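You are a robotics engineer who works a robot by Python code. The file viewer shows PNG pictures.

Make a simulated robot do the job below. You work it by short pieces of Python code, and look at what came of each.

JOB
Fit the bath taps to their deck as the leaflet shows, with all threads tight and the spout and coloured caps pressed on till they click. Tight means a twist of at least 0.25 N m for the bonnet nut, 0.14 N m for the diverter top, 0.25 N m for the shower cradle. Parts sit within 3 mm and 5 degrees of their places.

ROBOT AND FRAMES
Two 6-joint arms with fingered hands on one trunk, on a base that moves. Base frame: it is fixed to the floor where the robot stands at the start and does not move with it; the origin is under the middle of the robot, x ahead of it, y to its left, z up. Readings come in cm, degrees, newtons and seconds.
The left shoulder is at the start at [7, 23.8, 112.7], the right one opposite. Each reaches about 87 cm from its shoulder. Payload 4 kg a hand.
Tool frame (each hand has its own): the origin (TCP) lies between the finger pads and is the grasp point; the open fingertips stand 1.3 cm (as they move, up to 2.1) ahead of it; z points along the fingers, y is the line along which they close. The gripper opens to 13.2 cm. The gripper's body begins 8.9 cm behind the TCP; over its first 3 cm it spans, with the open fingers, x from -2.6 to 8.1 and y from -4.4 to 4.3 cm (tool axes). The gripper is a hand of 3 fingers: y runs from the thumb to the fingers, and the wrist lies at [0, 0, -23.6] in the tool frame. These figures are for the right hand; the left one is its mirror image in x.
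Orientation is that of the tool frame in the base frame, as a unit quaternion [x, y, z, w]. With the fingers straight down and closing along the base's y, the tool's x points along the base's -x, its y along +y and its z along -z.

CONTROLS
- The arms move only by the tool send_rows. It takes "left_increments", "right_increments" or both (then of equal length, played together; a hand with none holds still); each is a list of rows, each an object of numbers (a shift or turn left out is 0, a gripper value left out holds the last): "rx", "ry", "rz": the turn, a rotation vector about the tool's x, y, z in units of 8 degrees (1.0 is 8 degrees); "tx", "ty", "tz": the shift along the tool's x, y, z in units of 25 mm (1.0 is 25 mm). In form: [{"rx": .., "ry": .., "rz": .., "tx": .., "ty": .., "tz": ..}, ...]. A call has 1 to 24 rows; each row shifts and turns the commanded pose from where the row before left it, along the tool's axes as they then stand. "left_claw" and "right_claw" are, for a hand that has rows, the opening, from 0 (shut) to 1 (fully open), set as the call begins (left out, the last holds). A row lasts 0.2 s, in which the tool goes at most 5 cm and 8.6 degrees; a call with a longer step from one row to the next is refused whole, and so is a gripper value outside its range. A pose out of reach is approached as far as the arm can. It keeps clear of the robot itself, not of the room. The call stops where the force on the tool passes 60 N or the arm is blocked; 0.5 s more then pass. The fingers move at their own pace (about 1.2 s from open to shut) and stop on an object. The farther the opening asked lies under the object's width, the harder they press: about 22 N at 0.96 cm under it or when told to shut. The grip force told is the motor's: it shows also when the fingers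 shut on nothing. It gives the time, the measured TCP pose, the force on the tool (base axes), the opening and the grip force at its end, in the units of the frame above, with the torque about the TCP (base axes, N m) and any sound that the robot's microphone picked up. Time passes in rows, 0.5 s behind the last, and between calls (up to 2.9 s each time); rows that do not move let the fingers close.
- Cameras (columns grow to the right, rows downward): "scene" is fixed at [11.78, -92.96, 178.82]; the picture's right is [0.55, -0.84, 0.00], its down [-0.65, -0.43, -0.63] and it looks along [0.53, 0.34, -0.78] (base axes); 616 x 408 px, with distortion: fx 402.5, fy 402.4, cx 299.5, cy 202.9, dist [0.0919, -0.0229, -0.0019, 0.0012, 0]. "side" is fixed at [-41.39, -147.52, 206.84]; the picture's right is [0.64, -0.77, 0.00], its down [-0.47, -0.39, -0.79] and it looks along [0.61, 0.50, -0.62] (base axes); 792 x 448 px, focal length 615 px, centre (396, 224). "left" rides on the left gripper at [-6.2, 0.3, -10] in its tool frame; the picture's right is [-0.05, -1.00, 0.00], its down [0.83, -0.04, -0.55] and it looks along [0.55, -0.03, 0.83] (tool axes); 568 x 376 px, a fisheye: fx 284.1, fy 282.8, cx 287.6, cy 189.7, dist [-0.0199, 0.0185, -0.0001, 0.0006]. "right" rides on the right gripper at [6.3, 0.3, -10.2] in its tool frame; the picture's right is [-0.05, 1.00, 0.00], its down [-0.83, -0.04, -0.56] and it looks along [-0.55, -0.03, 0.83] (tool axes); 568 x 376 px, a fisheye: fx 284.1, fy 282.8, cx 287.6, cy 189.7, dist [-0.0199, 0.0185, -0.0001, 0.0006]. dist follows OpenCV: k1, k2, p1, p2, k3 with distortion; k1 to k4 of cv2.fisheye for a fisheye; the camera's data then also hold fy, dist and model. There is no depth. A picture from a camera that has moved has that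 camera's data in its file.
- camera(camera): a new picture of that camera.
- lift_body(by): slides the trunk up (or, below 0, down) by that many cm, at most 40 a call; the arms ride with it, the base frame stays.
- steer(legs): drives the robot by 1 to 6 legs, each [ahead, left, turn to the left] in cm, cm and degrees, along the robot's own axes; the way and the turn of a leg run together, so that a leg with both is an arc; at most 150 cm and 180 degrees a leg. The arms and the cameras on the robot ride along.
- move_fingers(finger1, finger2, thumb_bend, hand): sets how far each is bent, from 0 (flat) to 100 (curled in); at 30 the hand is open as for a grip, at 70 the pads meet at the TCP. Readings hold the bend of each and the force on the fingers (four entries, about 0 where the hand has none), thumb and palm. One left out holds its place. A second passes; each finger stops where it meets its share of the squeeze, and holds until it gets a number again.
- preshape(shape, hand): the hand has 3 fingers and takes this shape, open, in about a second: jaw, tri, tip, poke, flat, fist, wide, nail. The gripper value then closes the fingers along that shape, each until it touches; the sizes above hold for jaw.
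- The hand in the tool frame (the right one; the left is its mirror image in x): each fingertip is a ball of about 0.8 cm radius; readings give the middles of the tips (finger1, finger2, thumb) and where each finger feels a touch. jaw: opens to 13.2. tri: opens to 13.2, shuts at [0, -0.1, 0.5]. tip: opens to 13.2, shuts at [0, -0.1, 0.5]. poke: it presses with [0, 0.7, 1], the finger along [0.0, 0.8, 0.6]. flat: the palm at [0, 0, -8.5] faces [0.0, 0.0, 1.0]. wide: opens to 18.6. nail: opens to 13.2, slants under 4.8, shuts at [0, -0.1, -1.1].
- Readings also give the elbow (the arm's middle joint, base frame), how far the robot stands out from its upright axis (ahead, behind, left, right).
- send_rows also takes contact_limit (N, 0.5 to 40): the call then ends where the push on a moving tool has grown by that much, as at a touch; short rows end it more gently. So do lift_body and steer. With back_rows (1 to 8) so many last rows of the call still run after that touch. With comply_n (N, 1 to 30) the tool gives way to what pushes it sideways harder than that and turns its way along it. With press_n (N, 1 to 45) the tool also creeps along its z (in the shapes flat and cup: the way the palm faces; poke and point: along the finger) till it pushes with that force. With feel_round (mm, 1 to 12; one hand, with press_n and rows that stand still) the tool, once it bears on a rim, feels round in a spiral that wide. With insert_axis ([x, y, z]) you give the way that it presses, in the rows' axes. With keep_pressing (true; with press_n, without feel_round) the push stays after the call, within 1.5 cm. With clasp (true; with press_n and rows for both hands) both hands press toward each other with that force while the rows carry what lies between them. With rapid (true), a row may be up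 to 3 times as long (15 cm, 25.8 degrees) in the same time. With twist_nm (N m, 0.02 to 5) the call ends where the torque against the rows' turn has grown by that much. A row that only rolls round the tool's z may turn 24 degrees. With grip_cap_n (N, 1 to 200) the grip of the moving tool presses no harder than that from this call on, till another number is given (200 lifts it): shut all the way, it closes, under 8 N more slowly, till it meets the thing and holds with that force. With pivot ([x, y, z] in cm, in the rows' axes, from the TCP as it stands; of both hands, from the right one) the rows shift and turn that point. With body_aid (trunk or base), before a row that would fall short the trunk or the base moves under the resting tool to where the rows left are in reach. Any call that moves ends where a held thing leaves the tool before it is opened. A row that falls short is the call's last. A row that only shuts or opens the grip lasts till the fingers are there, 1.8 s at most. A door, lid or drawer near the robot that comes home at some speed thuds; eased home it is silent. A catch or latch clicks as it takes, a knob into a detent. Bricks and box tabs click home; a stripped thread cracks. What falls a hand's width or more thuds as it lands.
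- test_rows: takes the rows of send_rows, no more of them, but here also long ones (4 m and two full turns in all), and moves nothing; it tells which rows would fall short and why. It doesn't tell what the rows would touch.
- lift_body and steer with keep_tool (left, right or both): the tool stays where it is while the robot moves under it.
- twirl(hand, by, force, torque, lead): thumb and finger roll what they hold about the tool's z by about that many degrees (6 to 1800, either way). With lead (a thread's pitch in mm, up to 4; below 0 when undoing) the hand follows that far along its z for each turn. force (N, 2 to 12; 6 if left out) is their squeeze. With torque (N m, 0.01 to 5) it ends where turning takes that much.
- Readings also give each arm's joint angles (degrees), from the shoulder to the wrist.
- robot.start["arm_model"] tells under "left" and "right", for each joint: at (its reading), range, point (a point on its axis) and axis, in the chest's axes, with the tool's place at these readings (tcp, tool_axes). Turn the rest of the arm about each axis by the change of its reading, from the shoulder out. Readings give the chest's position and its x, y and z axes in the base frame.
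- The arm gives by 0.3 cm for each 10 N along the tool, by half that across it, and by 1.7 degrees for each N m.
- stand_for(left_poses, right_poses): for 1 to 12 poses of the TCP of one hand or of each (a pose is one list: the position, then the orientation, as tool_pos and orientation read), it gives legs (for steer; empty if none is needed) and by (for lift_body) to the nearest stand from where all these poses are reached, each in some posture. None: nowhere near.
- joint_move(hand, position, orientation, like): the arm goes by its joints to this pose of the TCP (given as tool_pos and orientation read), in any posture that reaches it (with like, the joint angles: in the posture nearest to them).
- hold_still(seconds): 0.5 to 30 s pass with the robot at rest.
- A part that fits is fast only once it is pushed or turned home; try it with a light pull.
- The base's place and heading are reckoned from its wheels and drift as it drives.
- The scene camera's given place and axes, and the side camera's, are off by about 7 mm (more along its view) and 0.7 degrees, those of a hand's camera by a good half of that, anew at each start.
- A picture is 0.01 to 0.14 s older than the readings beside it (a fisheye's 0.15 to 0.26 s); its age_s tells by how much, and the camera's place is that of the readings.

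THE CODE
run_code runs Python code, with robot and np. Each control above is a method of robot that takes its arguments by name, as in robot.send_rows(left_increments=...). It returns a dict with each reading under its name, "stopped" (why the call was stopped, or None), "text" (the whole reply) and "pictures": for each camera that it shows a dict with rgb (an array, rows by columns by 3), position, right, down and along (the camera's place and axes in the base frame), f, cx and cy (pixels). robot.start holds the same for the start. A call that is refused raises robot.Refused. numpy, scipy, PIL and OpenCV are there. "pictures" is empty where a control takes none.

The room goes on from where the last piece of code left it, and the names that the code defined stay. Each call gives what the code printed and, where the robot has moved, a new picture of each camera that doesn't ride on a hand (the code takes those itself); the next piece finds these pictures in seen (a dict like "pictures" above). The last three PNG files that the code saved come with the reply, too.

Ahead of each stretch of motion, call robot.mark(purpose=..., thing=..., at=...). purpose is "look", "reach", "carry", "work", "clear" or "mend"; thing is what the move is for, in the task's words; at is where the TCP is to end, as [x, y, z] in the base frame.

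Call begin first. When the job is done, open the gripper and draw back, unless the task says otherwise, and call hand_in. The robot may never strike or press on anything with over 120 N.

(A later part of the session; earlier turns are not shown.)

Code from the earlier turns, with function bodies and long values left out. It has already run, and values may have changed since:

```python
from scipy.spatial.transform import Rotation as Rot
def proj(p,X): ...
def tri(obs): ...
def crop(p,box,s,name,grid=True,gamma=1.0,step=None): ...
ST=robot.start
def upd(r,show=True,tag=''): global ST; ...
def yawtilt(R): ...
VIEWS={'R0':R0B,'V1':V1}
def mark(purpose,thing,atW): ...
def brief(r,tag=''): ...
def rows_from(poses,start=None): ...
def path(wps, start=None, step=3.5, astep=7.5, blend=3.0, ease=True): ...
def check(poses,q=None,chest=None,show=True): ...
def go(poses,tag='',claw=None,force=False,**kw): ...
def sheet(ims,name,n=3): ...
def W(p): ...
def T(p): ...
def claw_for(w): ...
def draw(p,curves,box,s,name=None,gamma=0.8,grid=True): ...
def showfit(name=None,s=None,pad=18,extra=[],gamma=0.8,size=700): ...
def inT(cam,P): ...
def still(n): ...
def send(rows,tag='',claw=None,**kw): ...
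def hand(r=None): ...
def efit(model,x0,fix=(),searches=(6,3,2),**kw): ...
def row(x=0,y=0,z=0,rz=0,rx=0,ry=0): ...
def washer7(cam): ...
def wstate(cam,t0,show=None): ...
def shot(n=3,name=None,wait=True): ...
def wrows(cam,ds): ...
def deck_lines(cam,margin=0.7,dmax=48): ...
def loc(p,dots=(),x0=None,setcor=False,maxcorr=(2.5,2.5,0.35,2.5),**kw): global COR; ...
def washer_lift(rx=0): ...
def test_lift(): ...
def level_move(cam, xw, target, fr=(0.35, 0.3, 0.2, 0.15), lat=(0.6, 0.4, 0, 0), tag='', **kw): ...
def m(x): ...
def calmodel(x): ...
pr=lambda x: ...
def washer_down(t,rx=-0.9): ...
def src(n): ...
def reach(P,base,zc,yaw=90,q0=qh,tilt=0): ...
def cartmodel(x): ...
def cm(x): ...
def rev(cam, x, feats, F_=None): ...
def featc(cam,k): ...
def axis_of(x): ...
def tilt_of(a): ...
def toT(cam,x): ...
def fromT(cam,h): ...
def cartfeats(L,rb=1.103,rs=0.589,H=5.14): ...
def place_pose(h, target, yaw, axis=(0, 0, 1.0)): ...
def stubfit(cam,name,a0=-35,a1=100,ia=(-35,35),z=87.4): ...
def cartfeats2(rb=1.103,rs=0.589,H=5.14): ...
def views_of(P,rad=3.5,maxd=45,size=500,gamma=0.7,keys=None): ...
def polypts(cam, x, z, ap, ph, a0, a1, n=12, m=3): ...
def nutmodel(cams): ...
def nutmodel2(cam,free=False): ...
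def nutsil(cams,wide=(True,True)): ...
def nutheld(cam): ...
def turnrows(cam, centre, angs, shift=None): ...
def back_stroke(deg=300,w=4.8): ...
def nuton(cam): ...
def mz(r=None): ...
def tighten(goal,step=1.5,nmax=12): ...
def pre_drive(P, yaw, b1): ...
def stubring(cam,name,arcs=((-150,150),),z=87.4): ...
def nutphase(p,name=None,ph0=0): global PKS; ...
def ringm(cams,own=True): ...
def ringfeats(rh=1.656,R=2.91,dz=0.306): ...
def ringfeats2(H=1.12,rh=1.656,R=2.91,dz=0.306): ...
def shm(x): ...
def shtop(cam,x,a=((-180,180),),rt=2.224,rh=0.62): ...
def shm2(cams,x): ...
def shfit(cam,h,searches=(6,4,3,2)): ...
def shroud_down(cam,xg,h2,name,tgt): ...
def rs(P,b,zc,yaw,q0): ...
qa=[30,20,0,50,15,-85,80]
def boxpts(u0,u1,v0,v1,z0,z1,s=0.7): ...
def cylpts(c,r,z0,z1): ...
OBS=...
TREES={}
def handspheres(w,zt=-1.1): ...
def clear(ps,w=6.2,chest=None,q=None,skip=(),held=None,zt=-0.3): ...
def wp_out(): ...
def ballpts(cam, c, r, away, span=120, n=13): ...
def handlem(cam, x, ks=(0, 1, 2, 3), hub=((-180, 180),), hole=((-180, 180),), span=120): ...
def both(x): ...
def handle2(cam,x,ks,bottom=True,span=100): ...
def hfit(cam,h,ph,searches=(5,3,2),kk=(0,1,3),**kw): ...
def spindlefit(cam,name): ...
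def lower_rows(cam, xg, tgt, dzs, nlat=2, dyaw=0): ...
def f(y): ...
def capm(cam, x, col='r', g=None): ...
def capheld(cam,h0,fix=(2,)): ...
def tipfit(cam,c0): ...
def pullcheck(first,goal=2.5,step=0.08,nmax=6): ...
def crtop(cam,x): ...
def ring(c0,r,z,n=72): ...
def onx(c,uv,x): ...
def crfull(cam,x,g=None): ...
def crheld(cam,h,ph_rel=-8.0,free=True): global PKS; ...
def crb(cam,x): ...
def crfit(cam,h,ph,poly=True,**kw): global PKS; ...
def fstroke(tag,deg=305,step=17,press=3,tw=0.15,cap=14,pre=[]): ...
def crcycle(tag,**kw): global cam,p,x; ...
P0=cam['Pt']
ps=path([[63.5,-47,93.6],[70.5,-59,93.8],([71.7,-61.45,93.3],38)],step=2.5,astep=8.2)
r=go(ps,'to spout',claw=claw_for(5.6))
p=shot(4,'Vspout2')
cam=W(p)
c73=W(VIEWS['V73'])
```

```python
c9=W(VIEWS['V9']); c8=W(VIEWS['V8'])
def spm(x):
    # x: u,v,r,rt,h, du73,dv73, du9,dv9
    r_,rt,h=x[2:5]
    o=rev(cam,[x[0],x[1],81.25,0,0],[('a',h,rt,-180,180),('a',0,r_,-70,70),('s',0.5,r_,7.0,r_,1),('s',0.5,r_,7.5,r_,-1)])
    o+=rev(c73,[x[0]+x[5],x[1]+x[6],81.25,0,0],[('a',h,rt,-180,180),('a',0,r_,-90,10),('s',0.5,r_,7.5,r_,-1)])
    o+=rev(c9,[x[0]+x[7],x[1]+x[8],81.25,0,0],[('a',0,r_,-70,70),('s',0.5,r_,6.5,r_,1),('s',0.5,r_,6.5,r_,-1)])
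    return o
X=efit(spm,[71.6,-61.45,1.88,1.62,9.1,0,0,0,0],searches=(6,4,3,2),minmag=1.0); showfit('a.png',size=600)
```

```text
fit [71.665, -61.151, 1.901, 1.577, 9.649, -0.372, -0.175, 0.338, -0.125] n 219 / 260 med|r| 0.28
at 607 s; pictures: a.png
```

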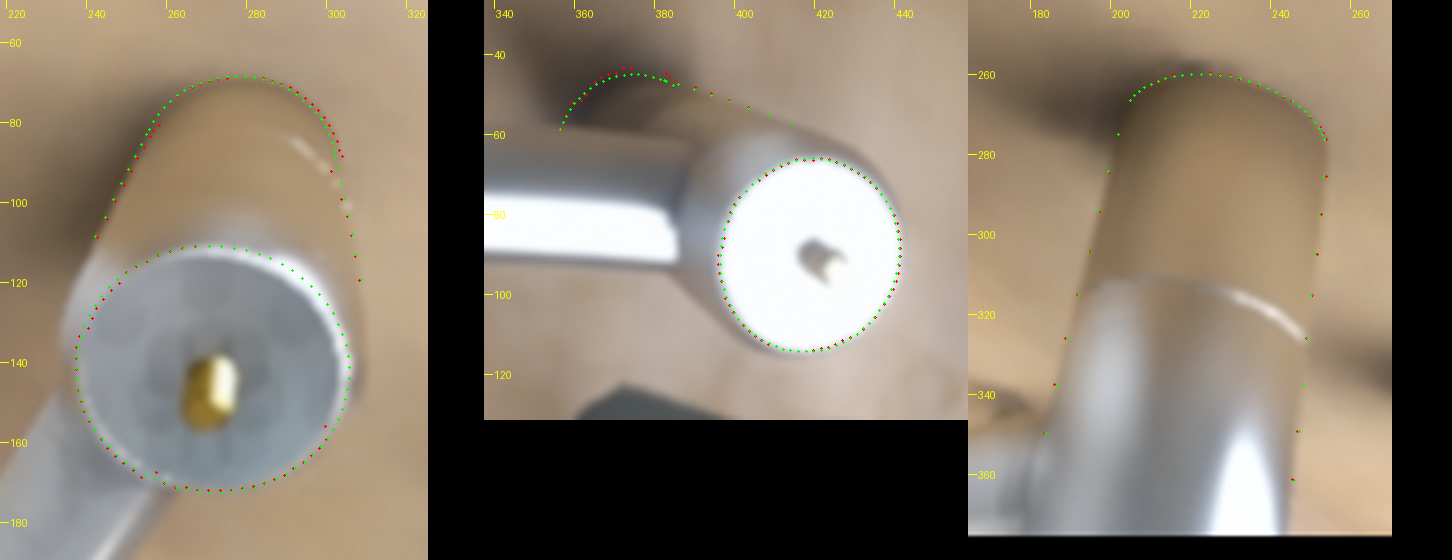

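```python
def cylsil(cam,A,B,r,side,n=10):
    A=np.array(A,float); B=np.array(B,float); t=(B-A)/np.linalg.norm(B-A); d=np.array(cam['position'])-A; d=d-t*(d@t); L=np.linalg.norm(d); d/=L
    N=d*(r/L)+side*np.cross(t,d)*np.sqrt(max(1-(r/L)**2,0)); s=np.linspace(0,1,n)[:,None]
    return A+(B-A)*s+r*N,np.tile(N,(n,1)),np.tile(t,(n,1))
def armm(cam,x5,psi,g,spans=((2.6,9),(2.6,9))):
    # x5: foot centre and tilts; g: height at the axis, slope, radius
    R=Rot.from_rotvec(np.radians([x5[3],x5[4],0])).as_matrix(); e=np.array([np.cos(np.radians(psi)),np.sin(np.radians(psi)),0])
    P=lambda s:np.array(x5[:3])+R@(e*s+[0,0,g[0]+g[1]*s])
    return [(cam,cam['rgb'],cylsil(cam,P(a),P(b),g[2],sd,14),0) for sd,(a,b) in zip((1,-1),spans) if b>a]
SP=X.copy(); cs1=W(VIEWS['Vspout1']); c17=W(VIEWS['V17'])
def am(y):
    o=armm(cam,[SP[0],SP[1],81.25,0,0],y[0],y[1:4])
    o+=armm(c73,[SP[0]+SP[5],SP[1]+SP[6],81.25,0,0],y[0],y[1:4])
    o+=armm(c9,[SP[0]+SP[7],SP[1]+SP[8],81.25,0,0],y[0],y[1:4],spans=((2.3,4),(0,0)))
    return o
Y=efit(am,[180,7.3,0.03,1.1],searches=(8,5,3,2),minmag=1.0); showfit('a.png',size=600)
```

```text
fit [178.967, 6.23, 0.164, 1.061] n 66 / 70 med|r| 0.30
at 607 s; pictures: a.png
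```

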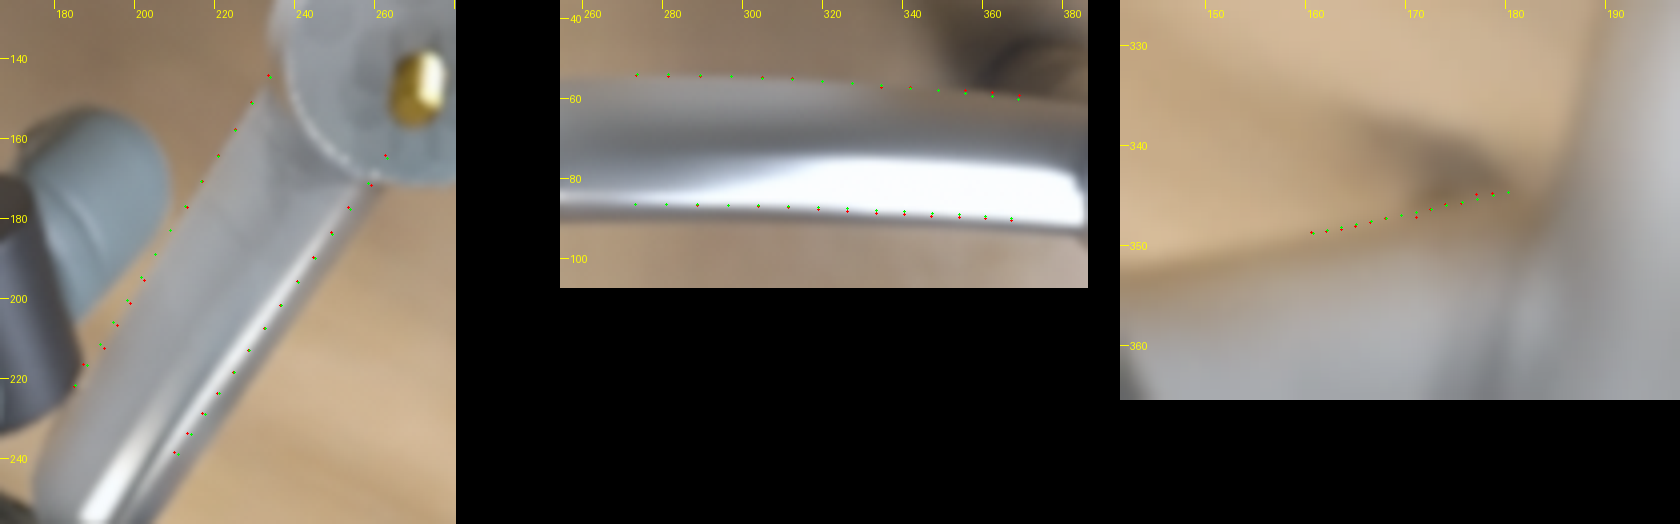

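```python
def armm(cam,x5,psi,g,spans=((2.6,9),(2.6,9)),ft='rb',pol=1):
    R=Rot.from_rotvec(np.radians([x5[3],x5[4],0])).as_matrix(); e=np.array([np.cos(np.radians(psi)),np.sin(np.radians(psi)),0])
    P=lambda s:np.array(x5[:3])+R@(e*s+[0,0,g[0]+g[1]*s])
    return [(cam,featc(cam,ft),cylsil(cam,P(a),P(b),g[2],sd,14),pol) for sd,(a,b) in zip((1,-1),spans) if b>a]
def am(y):
    o=armm(cam,[SP[0],SP[1],81.25,0,0],y[0],y[1:4],spans=((3.2,9),(3.2,8)))
    o+=armm(c73,[SP[0]+SP[5],SP[1]+SP[6],81.25,0,0],y[0],y[1:4])
    o+=armm(c9,[SP[0]+SP[7],SP[1]+SP[8],81.25,0,0],y[0],y[1:4],spans=((2.3,4),(0,0)),ft='lum',pol=0)
    return o
Y=efit(am,[180,6.4,0.16,1.2],searches=(4,3,2),minmag=1.0); showfit('a.png',size=600)
e=np.array([np.cos(np.radians(Y[0])),np.sin(np.radians(Y[0])),0]); Pa=lambda s,dz=0:np.array([SP[0],SP[1],81.25])+e*s+[0,0,Y[1]+Y[2]*s+dz]
ims=[]
for k,box in (('V17',(280,230,440,376)),('Vspout1',(230,55,400,200))):
    cc=W(VIEWS[k]); ims.append(draw(cc,[proj(cc,[Pa(s) for s in np.arange(0,12,1)]),proj(cc,[Pa(10.3,-z) for z in np.arange(0,4,1.)])],box,5))
sheet(ims,'b.png',2)
```

```text
fit [180.563, 6.441, 0.128, 1.187] n 62 / 70 med|r| 0.35
at 607 s; pictures: a.png, b.png
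```

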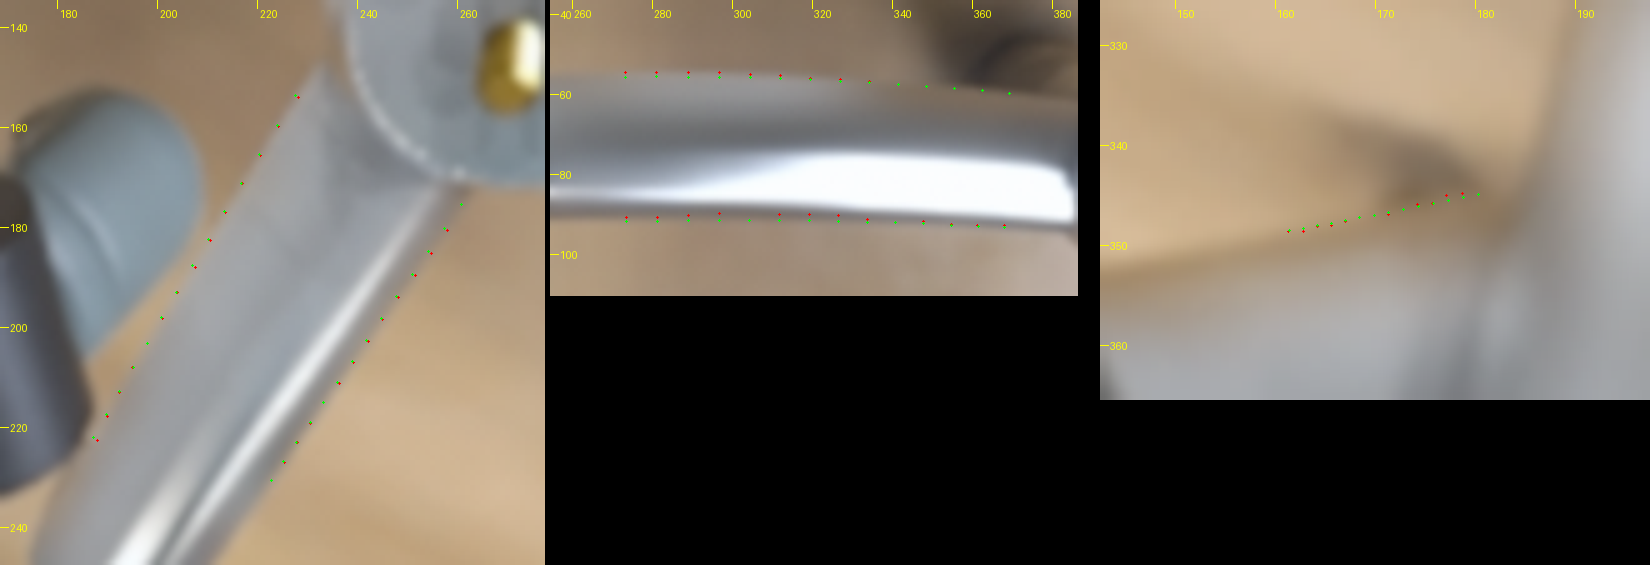

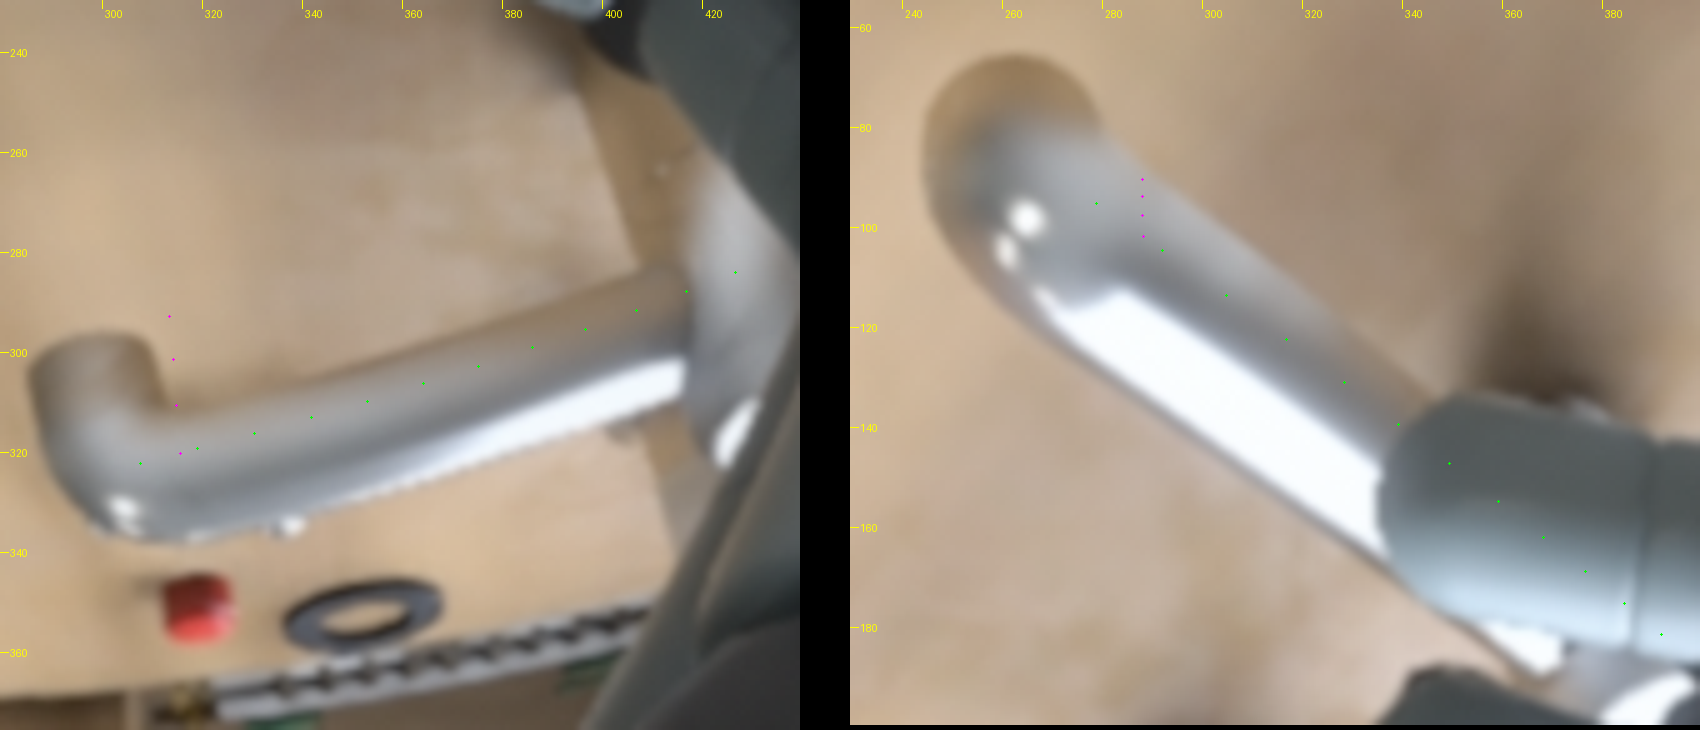

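```python
SPG=dict(r=1.9,rt=1.577,h=9.65); ARM=Y[1:4].copy()
tgt=np.array([SP[0],SP[1],89.65])-cam['Rt']@[0.0,0.08,0]
ps=path([tgt+[0,0,2.2],(tgt,36)],start=(cam['Pt'],cam['Rt']),step=1.0,blend=0.8)
check(ps)
r=send(rows_from(ps,(cam['Pt'],cam['Rt'])),'down',contact_limit=3); hand()
p=shot(4,'Vspout3'); cam3=W(p); crop(p,(0,0,568,376),2,'b.png',gamma=0.9)
def spm2(x):
    r_,rt,h=x[2:5]
    o=rev(cam,[x[0],x[1],81.25,0,0],[('a',h,rt,-180,180),('a',0,r_,-70,70),('s',0.5,r_,7.0,r_,1),('s',0.5,r_,7.5,r_,-1)])
    o+=rev(cam3,[x[0]+x[5],x[1]+x[6],81.25,0,0],[('a',h,rt,-180,180),('a',0,r_,-70,70),('s',0.5,r_,6.0,r_,1),('s',0.5,r_,4.0,r_,-1)])
    return o
X=efit(spm2,np.r_[SP[:5],0,0],fix=[2],searches=(6,4,3,2),minmag=1.0); showfit('a.png',size=600); print(inT(cam3,[X[0]+X[5],X[1]+X[6],81.25+X[4]]))
```

```text
check n 5 err 0.00 qmin [-47.  55. 100.  50. -57. 152.] qmax [-39.  68. 106.  55. -50. 160.] qend [-39.  55. 100.  50. -57. 152.] elbow zmin 132
down t608.9 P [ 71.69 -61.18  89.8 ] yaw 36.0 tilt 0.3 F [-0.87 -0.31 -0.2 ] M [ 0.   -0.02  0.02] w 5.61 gf 0.2 q [-40, 56, 0, 100, 50, -56, 153] base [ 22.78 -83.03  88.93] zc 148.3 STOP: None
    right joints allow a turn about the tool's z of : [10.0, -320.0]
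    stops so far : 1
   tips [[1.12, 3.58, 0.51], [-1.15, 3.47, 0.53], [-0.04, -3.67, 0.44]] bend [53.0, 54.0, 53.0] ff [0.0, 0.0, 0.1, 0.0, 0.0, 0.0]
fit [71.596, -61.136, 1.901, 1.526, 9.651, -0.047, -0.106] n 209 / 232 med|r| 0.42
[-0.14  0.01 -1.13]
at 609 s; pictures: scene, side, b.png, a.png
```

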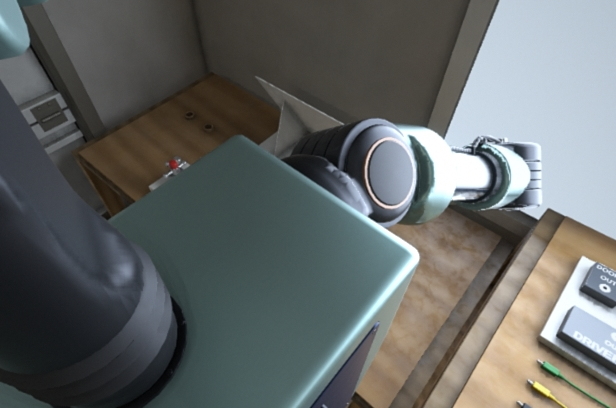

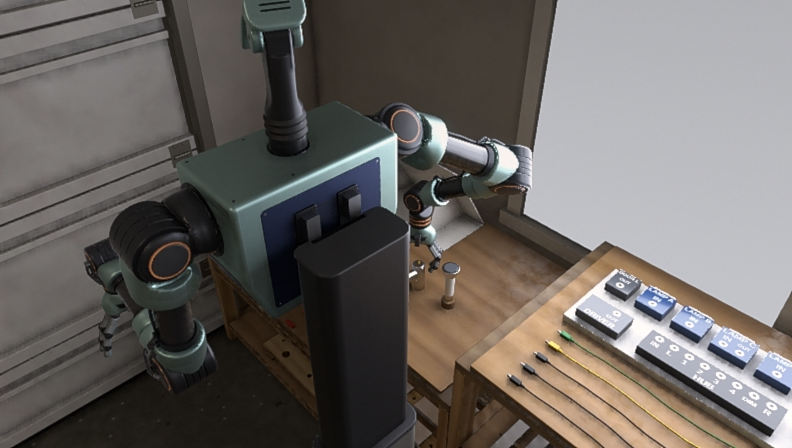

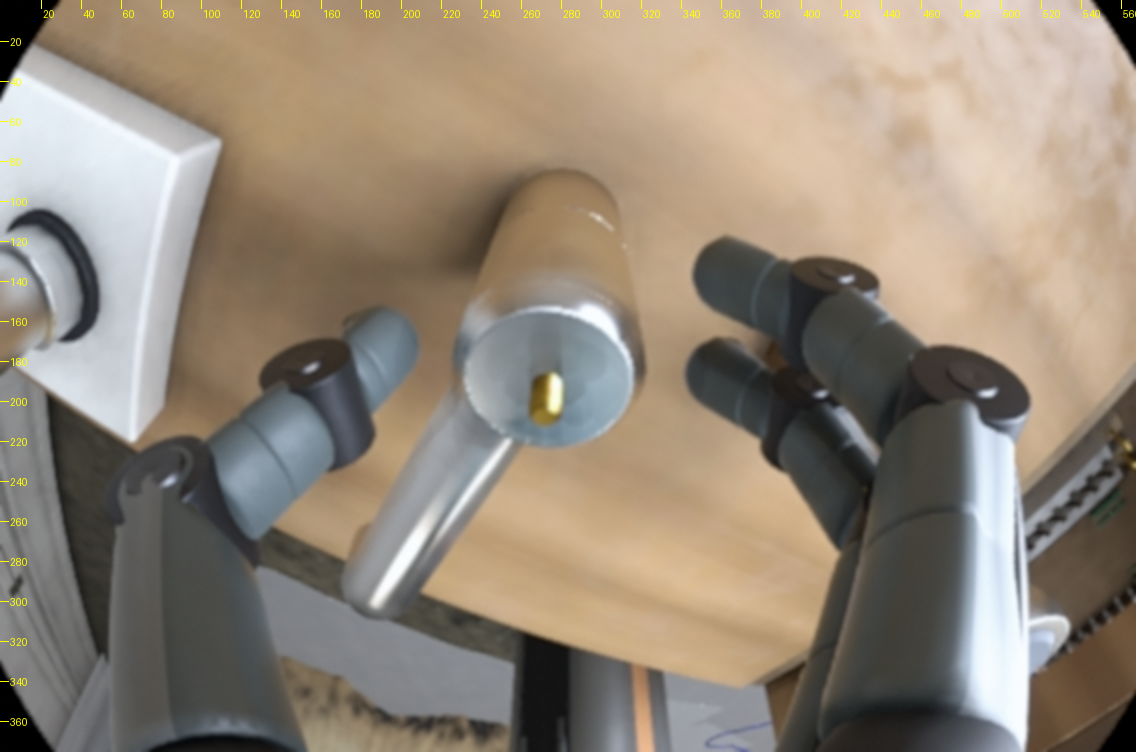

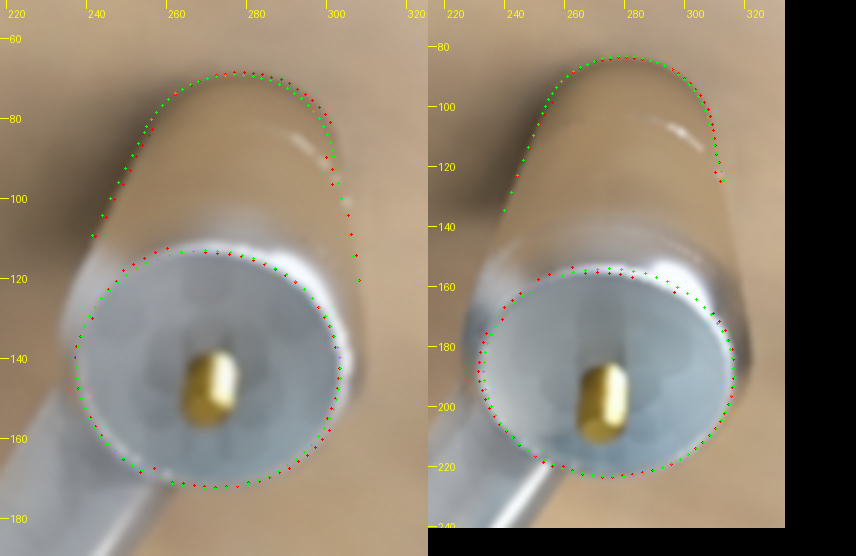

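```python
r=send([row(x=-0.09,y=-0.05,z=0.1)]+still(5),'pinch',claw=0,grip_cap_n=7); hand()
r=send(still(3),'firm',claw=0,grip_cap_n=200); hand()
p=shot(4,'Vspoutheld'); cam=W(p); crop(p,(160,60,400,320),4,'b.png',gamma=0.9)
def spheld(cam,x,arm=True,foot=True):
    # x: foot centre, tilts, arm heading
    o=rev(cam,x,[('a',9.65,1.577,90,270),('a',9.65,1.577,-60,60)]+([('a',0,1.9,-70,70),('s',0.5,1.9,4.5,1.9,1),('s',0.5,1.9,4.0,1.9,-1)] if foot else [])+[('s',9.8,0.25,10.4,0.25,1,'rb',-1),('s',9.8,0.25,10.4,0.25,-1,'rb',-1)])
    if arm: o+=armm(cam,x[:5],x[5],ARM,spans=((3.2,8.5),(3.2,8.5)))
    return o
x=efit(lambda x:spheld(cam,x),[X[0]+X[5],X[1]+X[6],81.25,0,0,180.5],fix=[2],searches=(5,3,2),minmag=1.0); showfit('a.png'); print(toT(cam,x),cam['Pt'],yawtilt(cam['Rt']))
```

```text
pinch t611.1 P [ 71.61 -61.08  89.65] yaw 36.0 tilt 0.3 F [ 0.69 -1.42 -0.1 ] M [ 0.02  0.   -0.03] w 3.42 gf 4.3 q [-40, 56, 0, 100, 50, -56, 153] base [ 22.78 -83.03  88.83] zc 148.3 STOP: None
    left_mean force : [0.08, 0.14, -0.13]
    right_mean force : [-0.09, 0.34, 0.18]
    right_touch : [[0.67, 1.51, 0.52], None, None]
    right joints allow a turn about the tool's z of : [10.0, -320.0]
    stops so far : 1
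   tips [[1.25, 2.01, 0.49], [-1.23, 2.56, 0.53], [0.01, -2.72, 0.39]] bend [62.0, 59.0, 58.0] ff [0.9, 0.1, 0.0, 0.1, 0.0, 0.0]
firm t612.0 P [ 71.6  -61.07  89.63] yaw 36.1 tilt 0.3 F [ 0.72  0.7  -0.3 ] M [-0.01  0.01 -0.03] w 3.11 gf 15.8 q [-40, 56, 0, 100, 50, -56, 153] base [ 22.78 -83.03  88.93] zc 148.3 STOP: None
    left_mean force : [0.04, 0.19, 0.08]
    right_mean force : [0.14, 0.3, -0.06]
    right_touch : [[0.8, 1.54, 0.53], [-0.8, 1.85, 0.46], [0.06, -1.79, 0.31]]
    right joints allow a turn about the tool's z of : [10.0, -320.0]
    stops so far : 1
   tips [[1.23, 1.87, 0.46], [-1.19, 2.33, 0.48], [-0.08, -2.43, 0.41]] bend [64.0, 61.0, 60.0] ff [6.3, 6.8, 0.0, 0.0, 13.3, 0.0]
fit [71.593, -61.249, 81.25, -0.64, 0.216, 180.505] n 134 / 148 med|r| 0.38
(array([-0.17,  0.1 ,  8.37]), array([ 0.01, -0.  , -1.  ])) [ 71.64 -61.06  89.62] (np.float64(36.024028808070014), np.float64(0.2354898551584282))
at 613 s; pictures: scene, side, b.png, a.png
```

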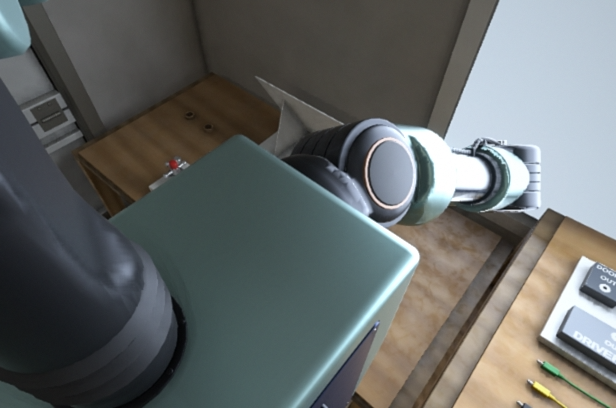

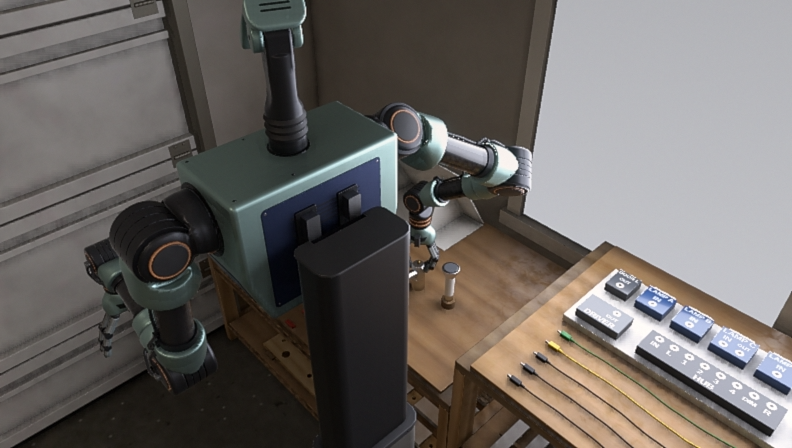

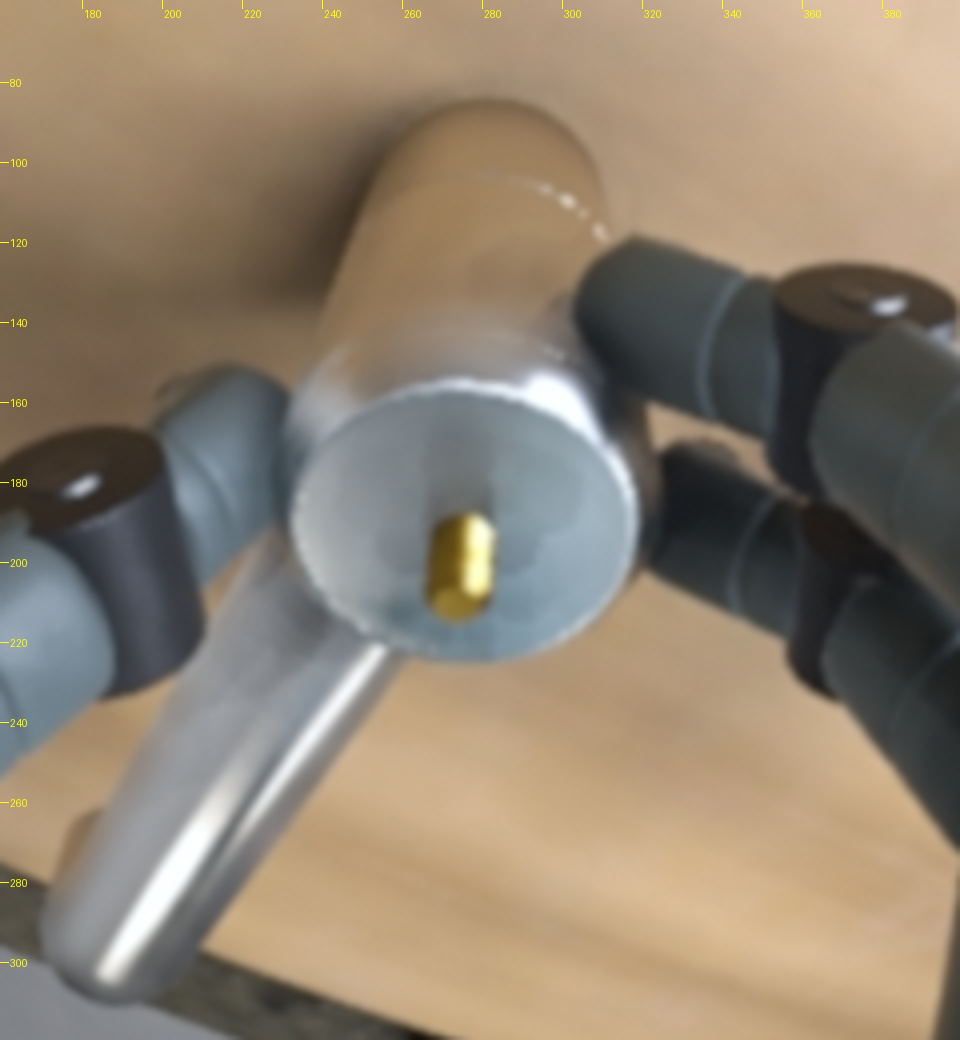

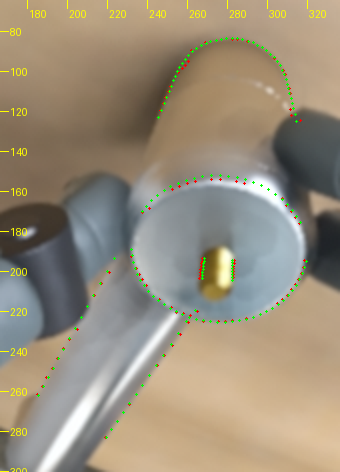

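```python
hsp0=toT(cam,x); psirel=x[5]-yawtilt(cam['Rt'])[0]
OBS.pop('spout',None); TREES.pop('spout',None)
a=np.radians(psirel); eT=np.array([np.cos(a),-np.sin(a),0])
heldS=np.array([[0,0,z,1.9] for z in (0,2,4,6,6.6)]+[np.r_[eT*s+[0,0,8.37-6.44-0.128*s],1.2] for s in np.arange(2,12.1,1.5)]+[np.r_[eT*12+[0,0,2.2],1.2]])
for b1 in ([24.4,-45,90],[24.6,-47,90],[24.8,-49,90]):
    print(b1,'divtop',[rs([68.1,0.3,z],b1,zc,135,qa)[0] for z in (81.4,83) for zc in (148.2,146)])
    print('  spig',[rs([61.83,-21.16,z],b1,148.2,35.5,[-30,50,0,116,37,-82,150]) for z in (93.5,96,99.5,101)])
    print('  ride',[rs([u,-21.16,z],b1,148.2,35.5,[-30,50,0,116,37,-82,150]) for u,z in ((69.5,97),(69.5,98),(68,99.5))])
```

```text
[24.4, -45, 90] divtop [0.0, 0.0, 0.0, 0.0]
  spig [(0.0, [-37, 43, 118, 35, -75, 164]), (0.0, [-39, 50, 122, 38, -74, 170]), (3.3, [-44, 66, 128, 45, -68, 172]), (6.4, [-48, 78, 130, 48, -61, 172])]
  ride [(5.3, [-54, 83, 115, 56, -46, 172]), (8.8, [-53, 82, 117, 60, -47, 172]), (9.3, [-50, 80, 122, 60, -52, 167])]
[24.6, -47, 90] divtop [0.0, 0.0, 0.0, 0.0]
  spig [(0.0, [-32, 40, 116, 34, -78, 161]), (0.0, [-34, 46, 120, 37, -79, 166]), (1.1, [-37, 58, 126, 44, -76, 172]), (2.8, [-39, 65, 128, 47, -73, 172])]
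  ride [(0.3, [-45, 74, 114, 56, -55, 172]), (3.1, [-52, 86, 115, 59, -46, 172]), (5.4, [-47, 81, 119, 57, -55, 172])]
[24.8, -49, 90] divtop [0.0, 0.0, 0.0, 0.0]
  spig [(0.0, [-28, 37, 114, 33, -82, 158]), (0.0, [-29, 42, 118, 36, -83, 163]), (0.0, [-31, 51, 123, 42, -82, 170]), (0.7, [-32, 56, 126, 46, -81, 172])]
  ride [(0.0, [-37, 65, 112, 54, -64, 167]), (0.0, [-39, 71, 113, 56, -61, 170]), (1.1, [-41, 75, 117, 57, -60, 172])]
at 613 s; pictures: none, as the robot has not moved
```

```python
for b1 in ([24.8,-50,90],[24.8,-52,90],[24.8,-54,90],[24.8,-56,90]):
    print(b1,'divtop',[rs([68.1,0.3,z],b1,zc,135,qa) for z in (81.6,) for zc in (148.2,146,144)])
    print('  spig',[rs([61.83,-21.16,z],b1,148.2,35.5,[-30,50,0,116,37,-82,150]) for z in (93.5,99.5,101)])
    print('  ride',[rs([u,-21.16,z],b1,148.2,35.5,[-30,50,0,116,37,-82,150]) for u,z in ((69.5,97),(69.5,98.5),(61.8,103))])
ims=views_of([68.1,0.3,82.3],rad=2.5,maxd=40,size=400)
sheet(ims[:8],'a.png',4)
```

```text
[24.8, -50, 90] divtop [(0.4, [42, 18, 5, 17, -50, 22]), (0.0, [30, 19, 32, 18, -65, 27]), (0.0, [26, 20, 42, 19, -71, 29])]
  spig [(0.0, [-26, 36, 112, 32, -83, 157]), (0.0, [-28, 49, 122, 42, -85, 168]), (0.0, [-29, 53, 124, 45, -84, 171])]
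  ride [(0.0, [-33, 62, 111, 53, -68, 164]), (0.0, [-36, 69, 113, 57, -64, 168]), (1.6, [-30, 60, 127, 49, -82, 172])]
[24.8, -52, 90] divtop [(1.8, [32, 17, 28, 17, -61, 27]), (0.3, [40, 18, 15, 16, -57, 24]), (0.0, [33, 19, 31, 17, -66, 27])]
  spig [(0.0, [-21, 33, 110, 31, -85, 155]), (0.0, [-23, 44, 119, 40, -89, 165]), (0.0, [-23, 48, 122, 43, -89, 167])]
  ride [(0.0, [-27, 57, 108, 51, -74, 160]), (0.0, [-29, 61, 110, 54, -72, 163]), (0.0, [-24, 53, 124, 47, -89, 171])]
[24.8, -54, 90] divtop [(3.4, [36, 17, 22, 16, -60, 26]), (1.8, [35, 17, 26, 16, -63, 27]), (0.5, [50, 18, 2, 14, -53, 23])]
  spig [(0.0, [-17, 31, 107, 30, -87, 153]), (0.0, [-18, 40, 116, 38, -93, 161]), (0.0, [-18, 43, 119, 40, -93, 164])]
  ride [(0.0, [-21, 52, 105, 49, -79, 157]), (0.0, [-22, 56, 107, 51, -78, 159]), (0.0, [-18, 47, 121, 44, -94, 167])]
[24.8, -56, 90] divtop [(4.8, [37, 16, 22, 15, -61, 26]), (3.5, [39, 17, 22, 15, -62, 26]), (2.2, [39, 17, 24, 15, -65, 27])]
  spig [(0.0, [-13, 29, 104, 28, -89, 151]), (0.0, [-14, 37, 113, 36, -95, 158]), (0.0, [-14, 39, 115, 38, -97, 160])]
  ride [(0.0, [-16, 48, 102, 46, -83, 154]), (0.0, [-17, 51, 104, 49, -83, 156]), (0.0, [-13, 42, 118, 41, -98, 163])]
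[('V60', 19), ('V63', 19), ('V44', 19), ('V90', 20), ('V62', 21), ('V27', 21), ('V_hothandle', 23), ('V89', 24), ('V59', 24), ('V43', 24), ('V88', 25), ('Vreddone', 25), ('V68', 26), ('Vredhover', 26), ('V58', 26), ('V26', 28), ('V38', 30), ('V39', 31), ('V37', 33), ('V36', 35), ('V53', 40)]
at 613 s; pictures: a.png
```

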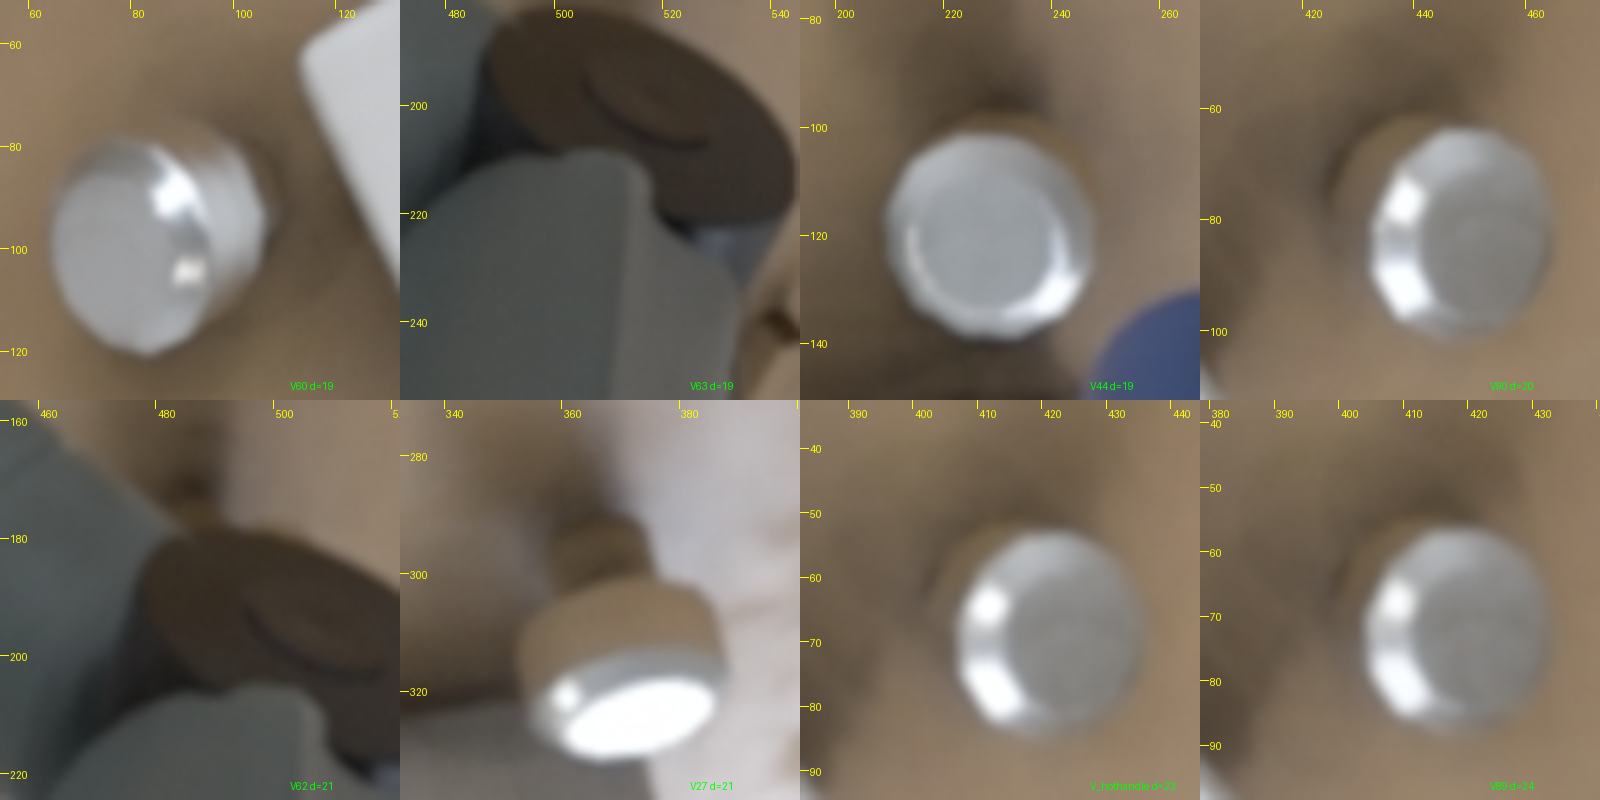

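```python
b1=[24.6,-52,90]
Pp,yp=pre_drive([70.3,-23.0,97.8],36.5,b1); print(Pp,yp)
P0=cam['Pt']
ps=path([P0+[0,0.3,3.0],(Pp,yp)],start=(cam['Pt'],cam['Rt']),step=1.5,blend=1.5)
Q=clear(ps,w=3.2,zt=0.5,held=heldS)
mark('carry','spout',[61.83,-21.16,94.4])
rows=rows_from(ps,(cam['Pt'],cam['Rt']))
print(robot.test_rows(right_increments=rows)['text'][:80])
r=send(rows,'lift'); hand()
p=shot(4,'Vspoutlift'); cam=W(p); crop(p,(0,0,568,376),2,'b.png',gamma=0.9)
x=efit(lambda x:spheld(cam,x),np.r_[fromT(cam,hsp0),yawtilt(cam['Rt'])[0]+psirel],fix=[2],searches=(8,5,3,2),minmag=1.0); showfit('a.png'); print(toT(cam,x),cam['Pt'],yawtilt(cam['Rt']))
```

```text
[ 69.02 -54.89  97.8 ] 35.43057676108934
check n 9 err 0.01 qmin [-44.  57. 101.  50. -65. 154.] qmax [-35.  67. 111.  56. -54. 164.] qend [-35.  66. 111.  56. -65. 164.] elbow zmin 133
{'handset': (2.5, 0, [-1.0, 6.0, -6.0])}
every row is in reach
right fingertips at the last pose, as now bent (base frame
lift t614.8 P [ 69.02 -54.94  97.86] yaw 35.4 tilt 0.3 F [ 0.12 -0.19 -4.6 ] M [ 0.02 -0.12 -0.01] w 3.02 gf 21.8 q [-36, 69, 0, 112, 56, -64, 166] base [ 22.78 -83.02  88.93] zc 148.3 STOP: None
    right_touch : [[0.81, 1.33, 0.53], [-0.87, 1.74, 0.51], [-0.09, -1.85, 0.29]]
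    right joints allow a turn about the tool's z of : [0.0, -330.0]
    stops so far : 1
   tips [[1.18, 1.8, 0.5], [-1.19, 2.33, 0.48], [0.09, -2.38, 0.39]] bend [64.0, 61.0, 60.0] ff [11.0, 9.7, 0.0, 0.1, 19.3, 0.0]
fit [68.926, -54.866, 89.471, 0.042, 1.291, 178.333] n 111 / 148 med|r| 0.60
(array([-0.16, -0.11,  8.37]), array([ 0.02,  0.01, -1.  ])) [ 69.09 -54.87  97.84] (np.float64(35.43396488769454), np.float64(0.24135396386025226))
at 615 s; pictures: scene, side, b.png, a.png
```

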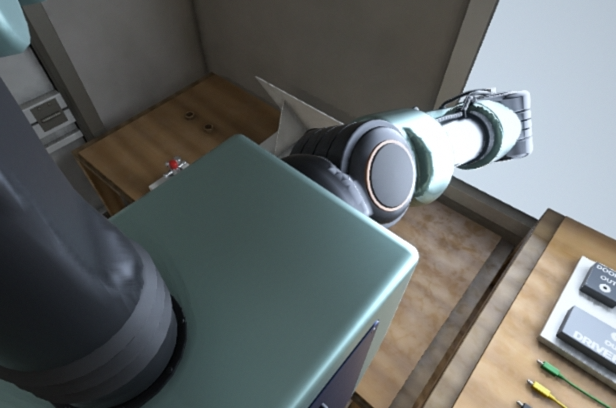

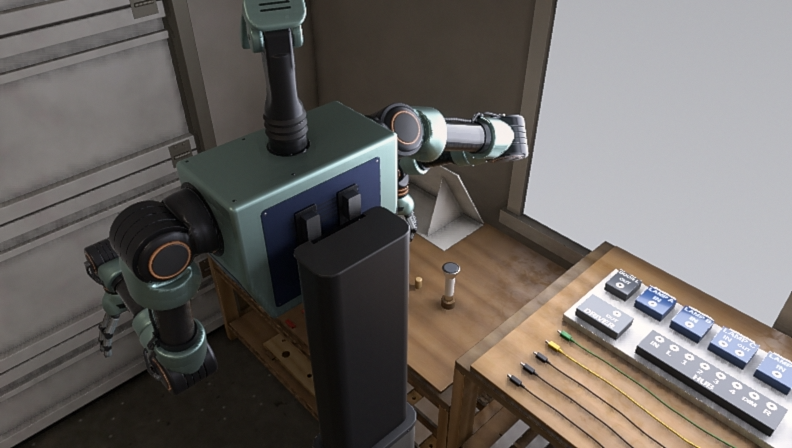

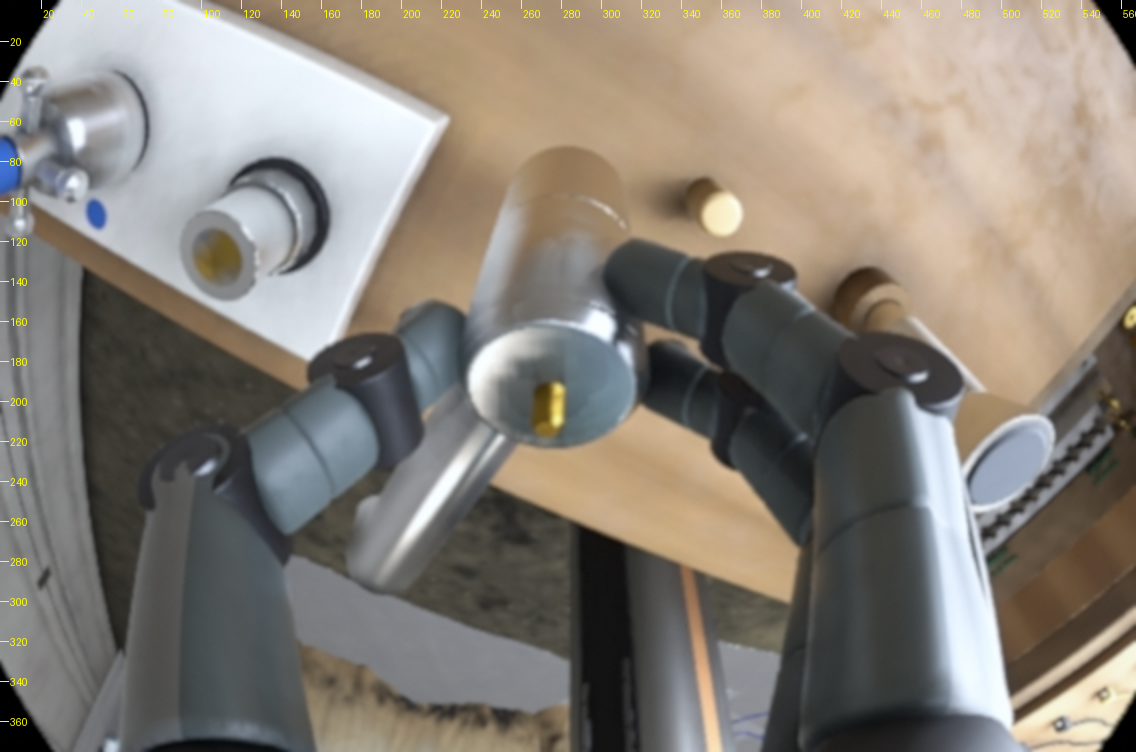

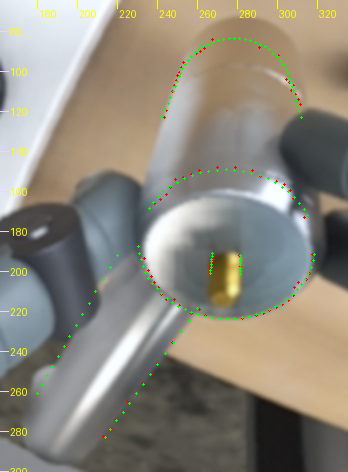

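```python
def spfit(cam,x0,searches=(6,4,3,2),**kw):
    x=efit(lambda x:spheld(cam,x,**kw),x0,searches=searches,minmag=1.0)
    h=toT(cam,x); print('   foot',h[0],'axis',np.round(h[1],3).tolist(),'tilt in hand %.1f'%np.degrees(np.arccos(-h[1][2])),'grip pt',h[0]+h[1]*7.9,'psi %.1f'%x[5]); return x
def spguess(cam,tx,ty,psi):
    ax=np.array([tx,ty,-1.]); ax/=np.linalg.norm(ax)
    return np.r_[fromT(cam,(np.array([-0.1,0.03,0.47])-7.9*ax,ax)),psi]
x=spfit(cam,spguess(cam,-0.12,0.0,181)); ims=showfit(size=700)
p2=shot(4); cam2=W(p2); x2=spfit(cam2,x); ims+=showfit(size=700); sheet(ims,'a.png',2); brief(ST); hand()
```

```text
fit [69.692, -54.675, 89.087, 2.988, -6.235, 180.576] n 125 / 148 med|r| 0.30
   foot [0.57 0.18 8.76] axis [-0.115, -0.02, -0.993] tilt in hand 6.7 grip pt [-0.34  0.03  0.91] psi 180.6
fit [69.721, -54.691, 89.094, 2.91, -6.285, 180.508] n 128 / 148 med|r| 0.35
   foot [0.57 0.2  8.75] axis [-0.114, -0.021, -0.993] tilt in hand 6.7 grip pt [-0.33  0.03  0.9 ] psi 180.5
 t615.8 P [ 69.06 -54.92  97.85] yaw 35.4 tilt 0.2 F [ 0.31 -0.06 -4.3 ] M [ 0.01 -0.14  0.02] w 3.02 gf 22.4 q [-37, 69, 0, 112, 57, -63, 166] base [ 22.78 -83.03  88.93] zc 148.3 STOP: None
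    left_mean force : [-0.01, -0.56, -0.13]
    right_mean force : [-0.05, 0.33, -3.26]
    right_touch : [[0.77, 1.42, 0.49], [-0.88, 1.85, 0.54], [-0.06, -1.74, 0.27]]
    stops so far : 1
   tips [[1.18, 1.8, 0.5], [-1.19, 2.33, 0.48], [0.09, -2.38, 0.39]] bend [64.0, 61.0, 60.0] ff [11.0, 9.8, 0.0, 0.1, 19.2, 0.0]
at 616 s; pictures: scene, side, a.png
```

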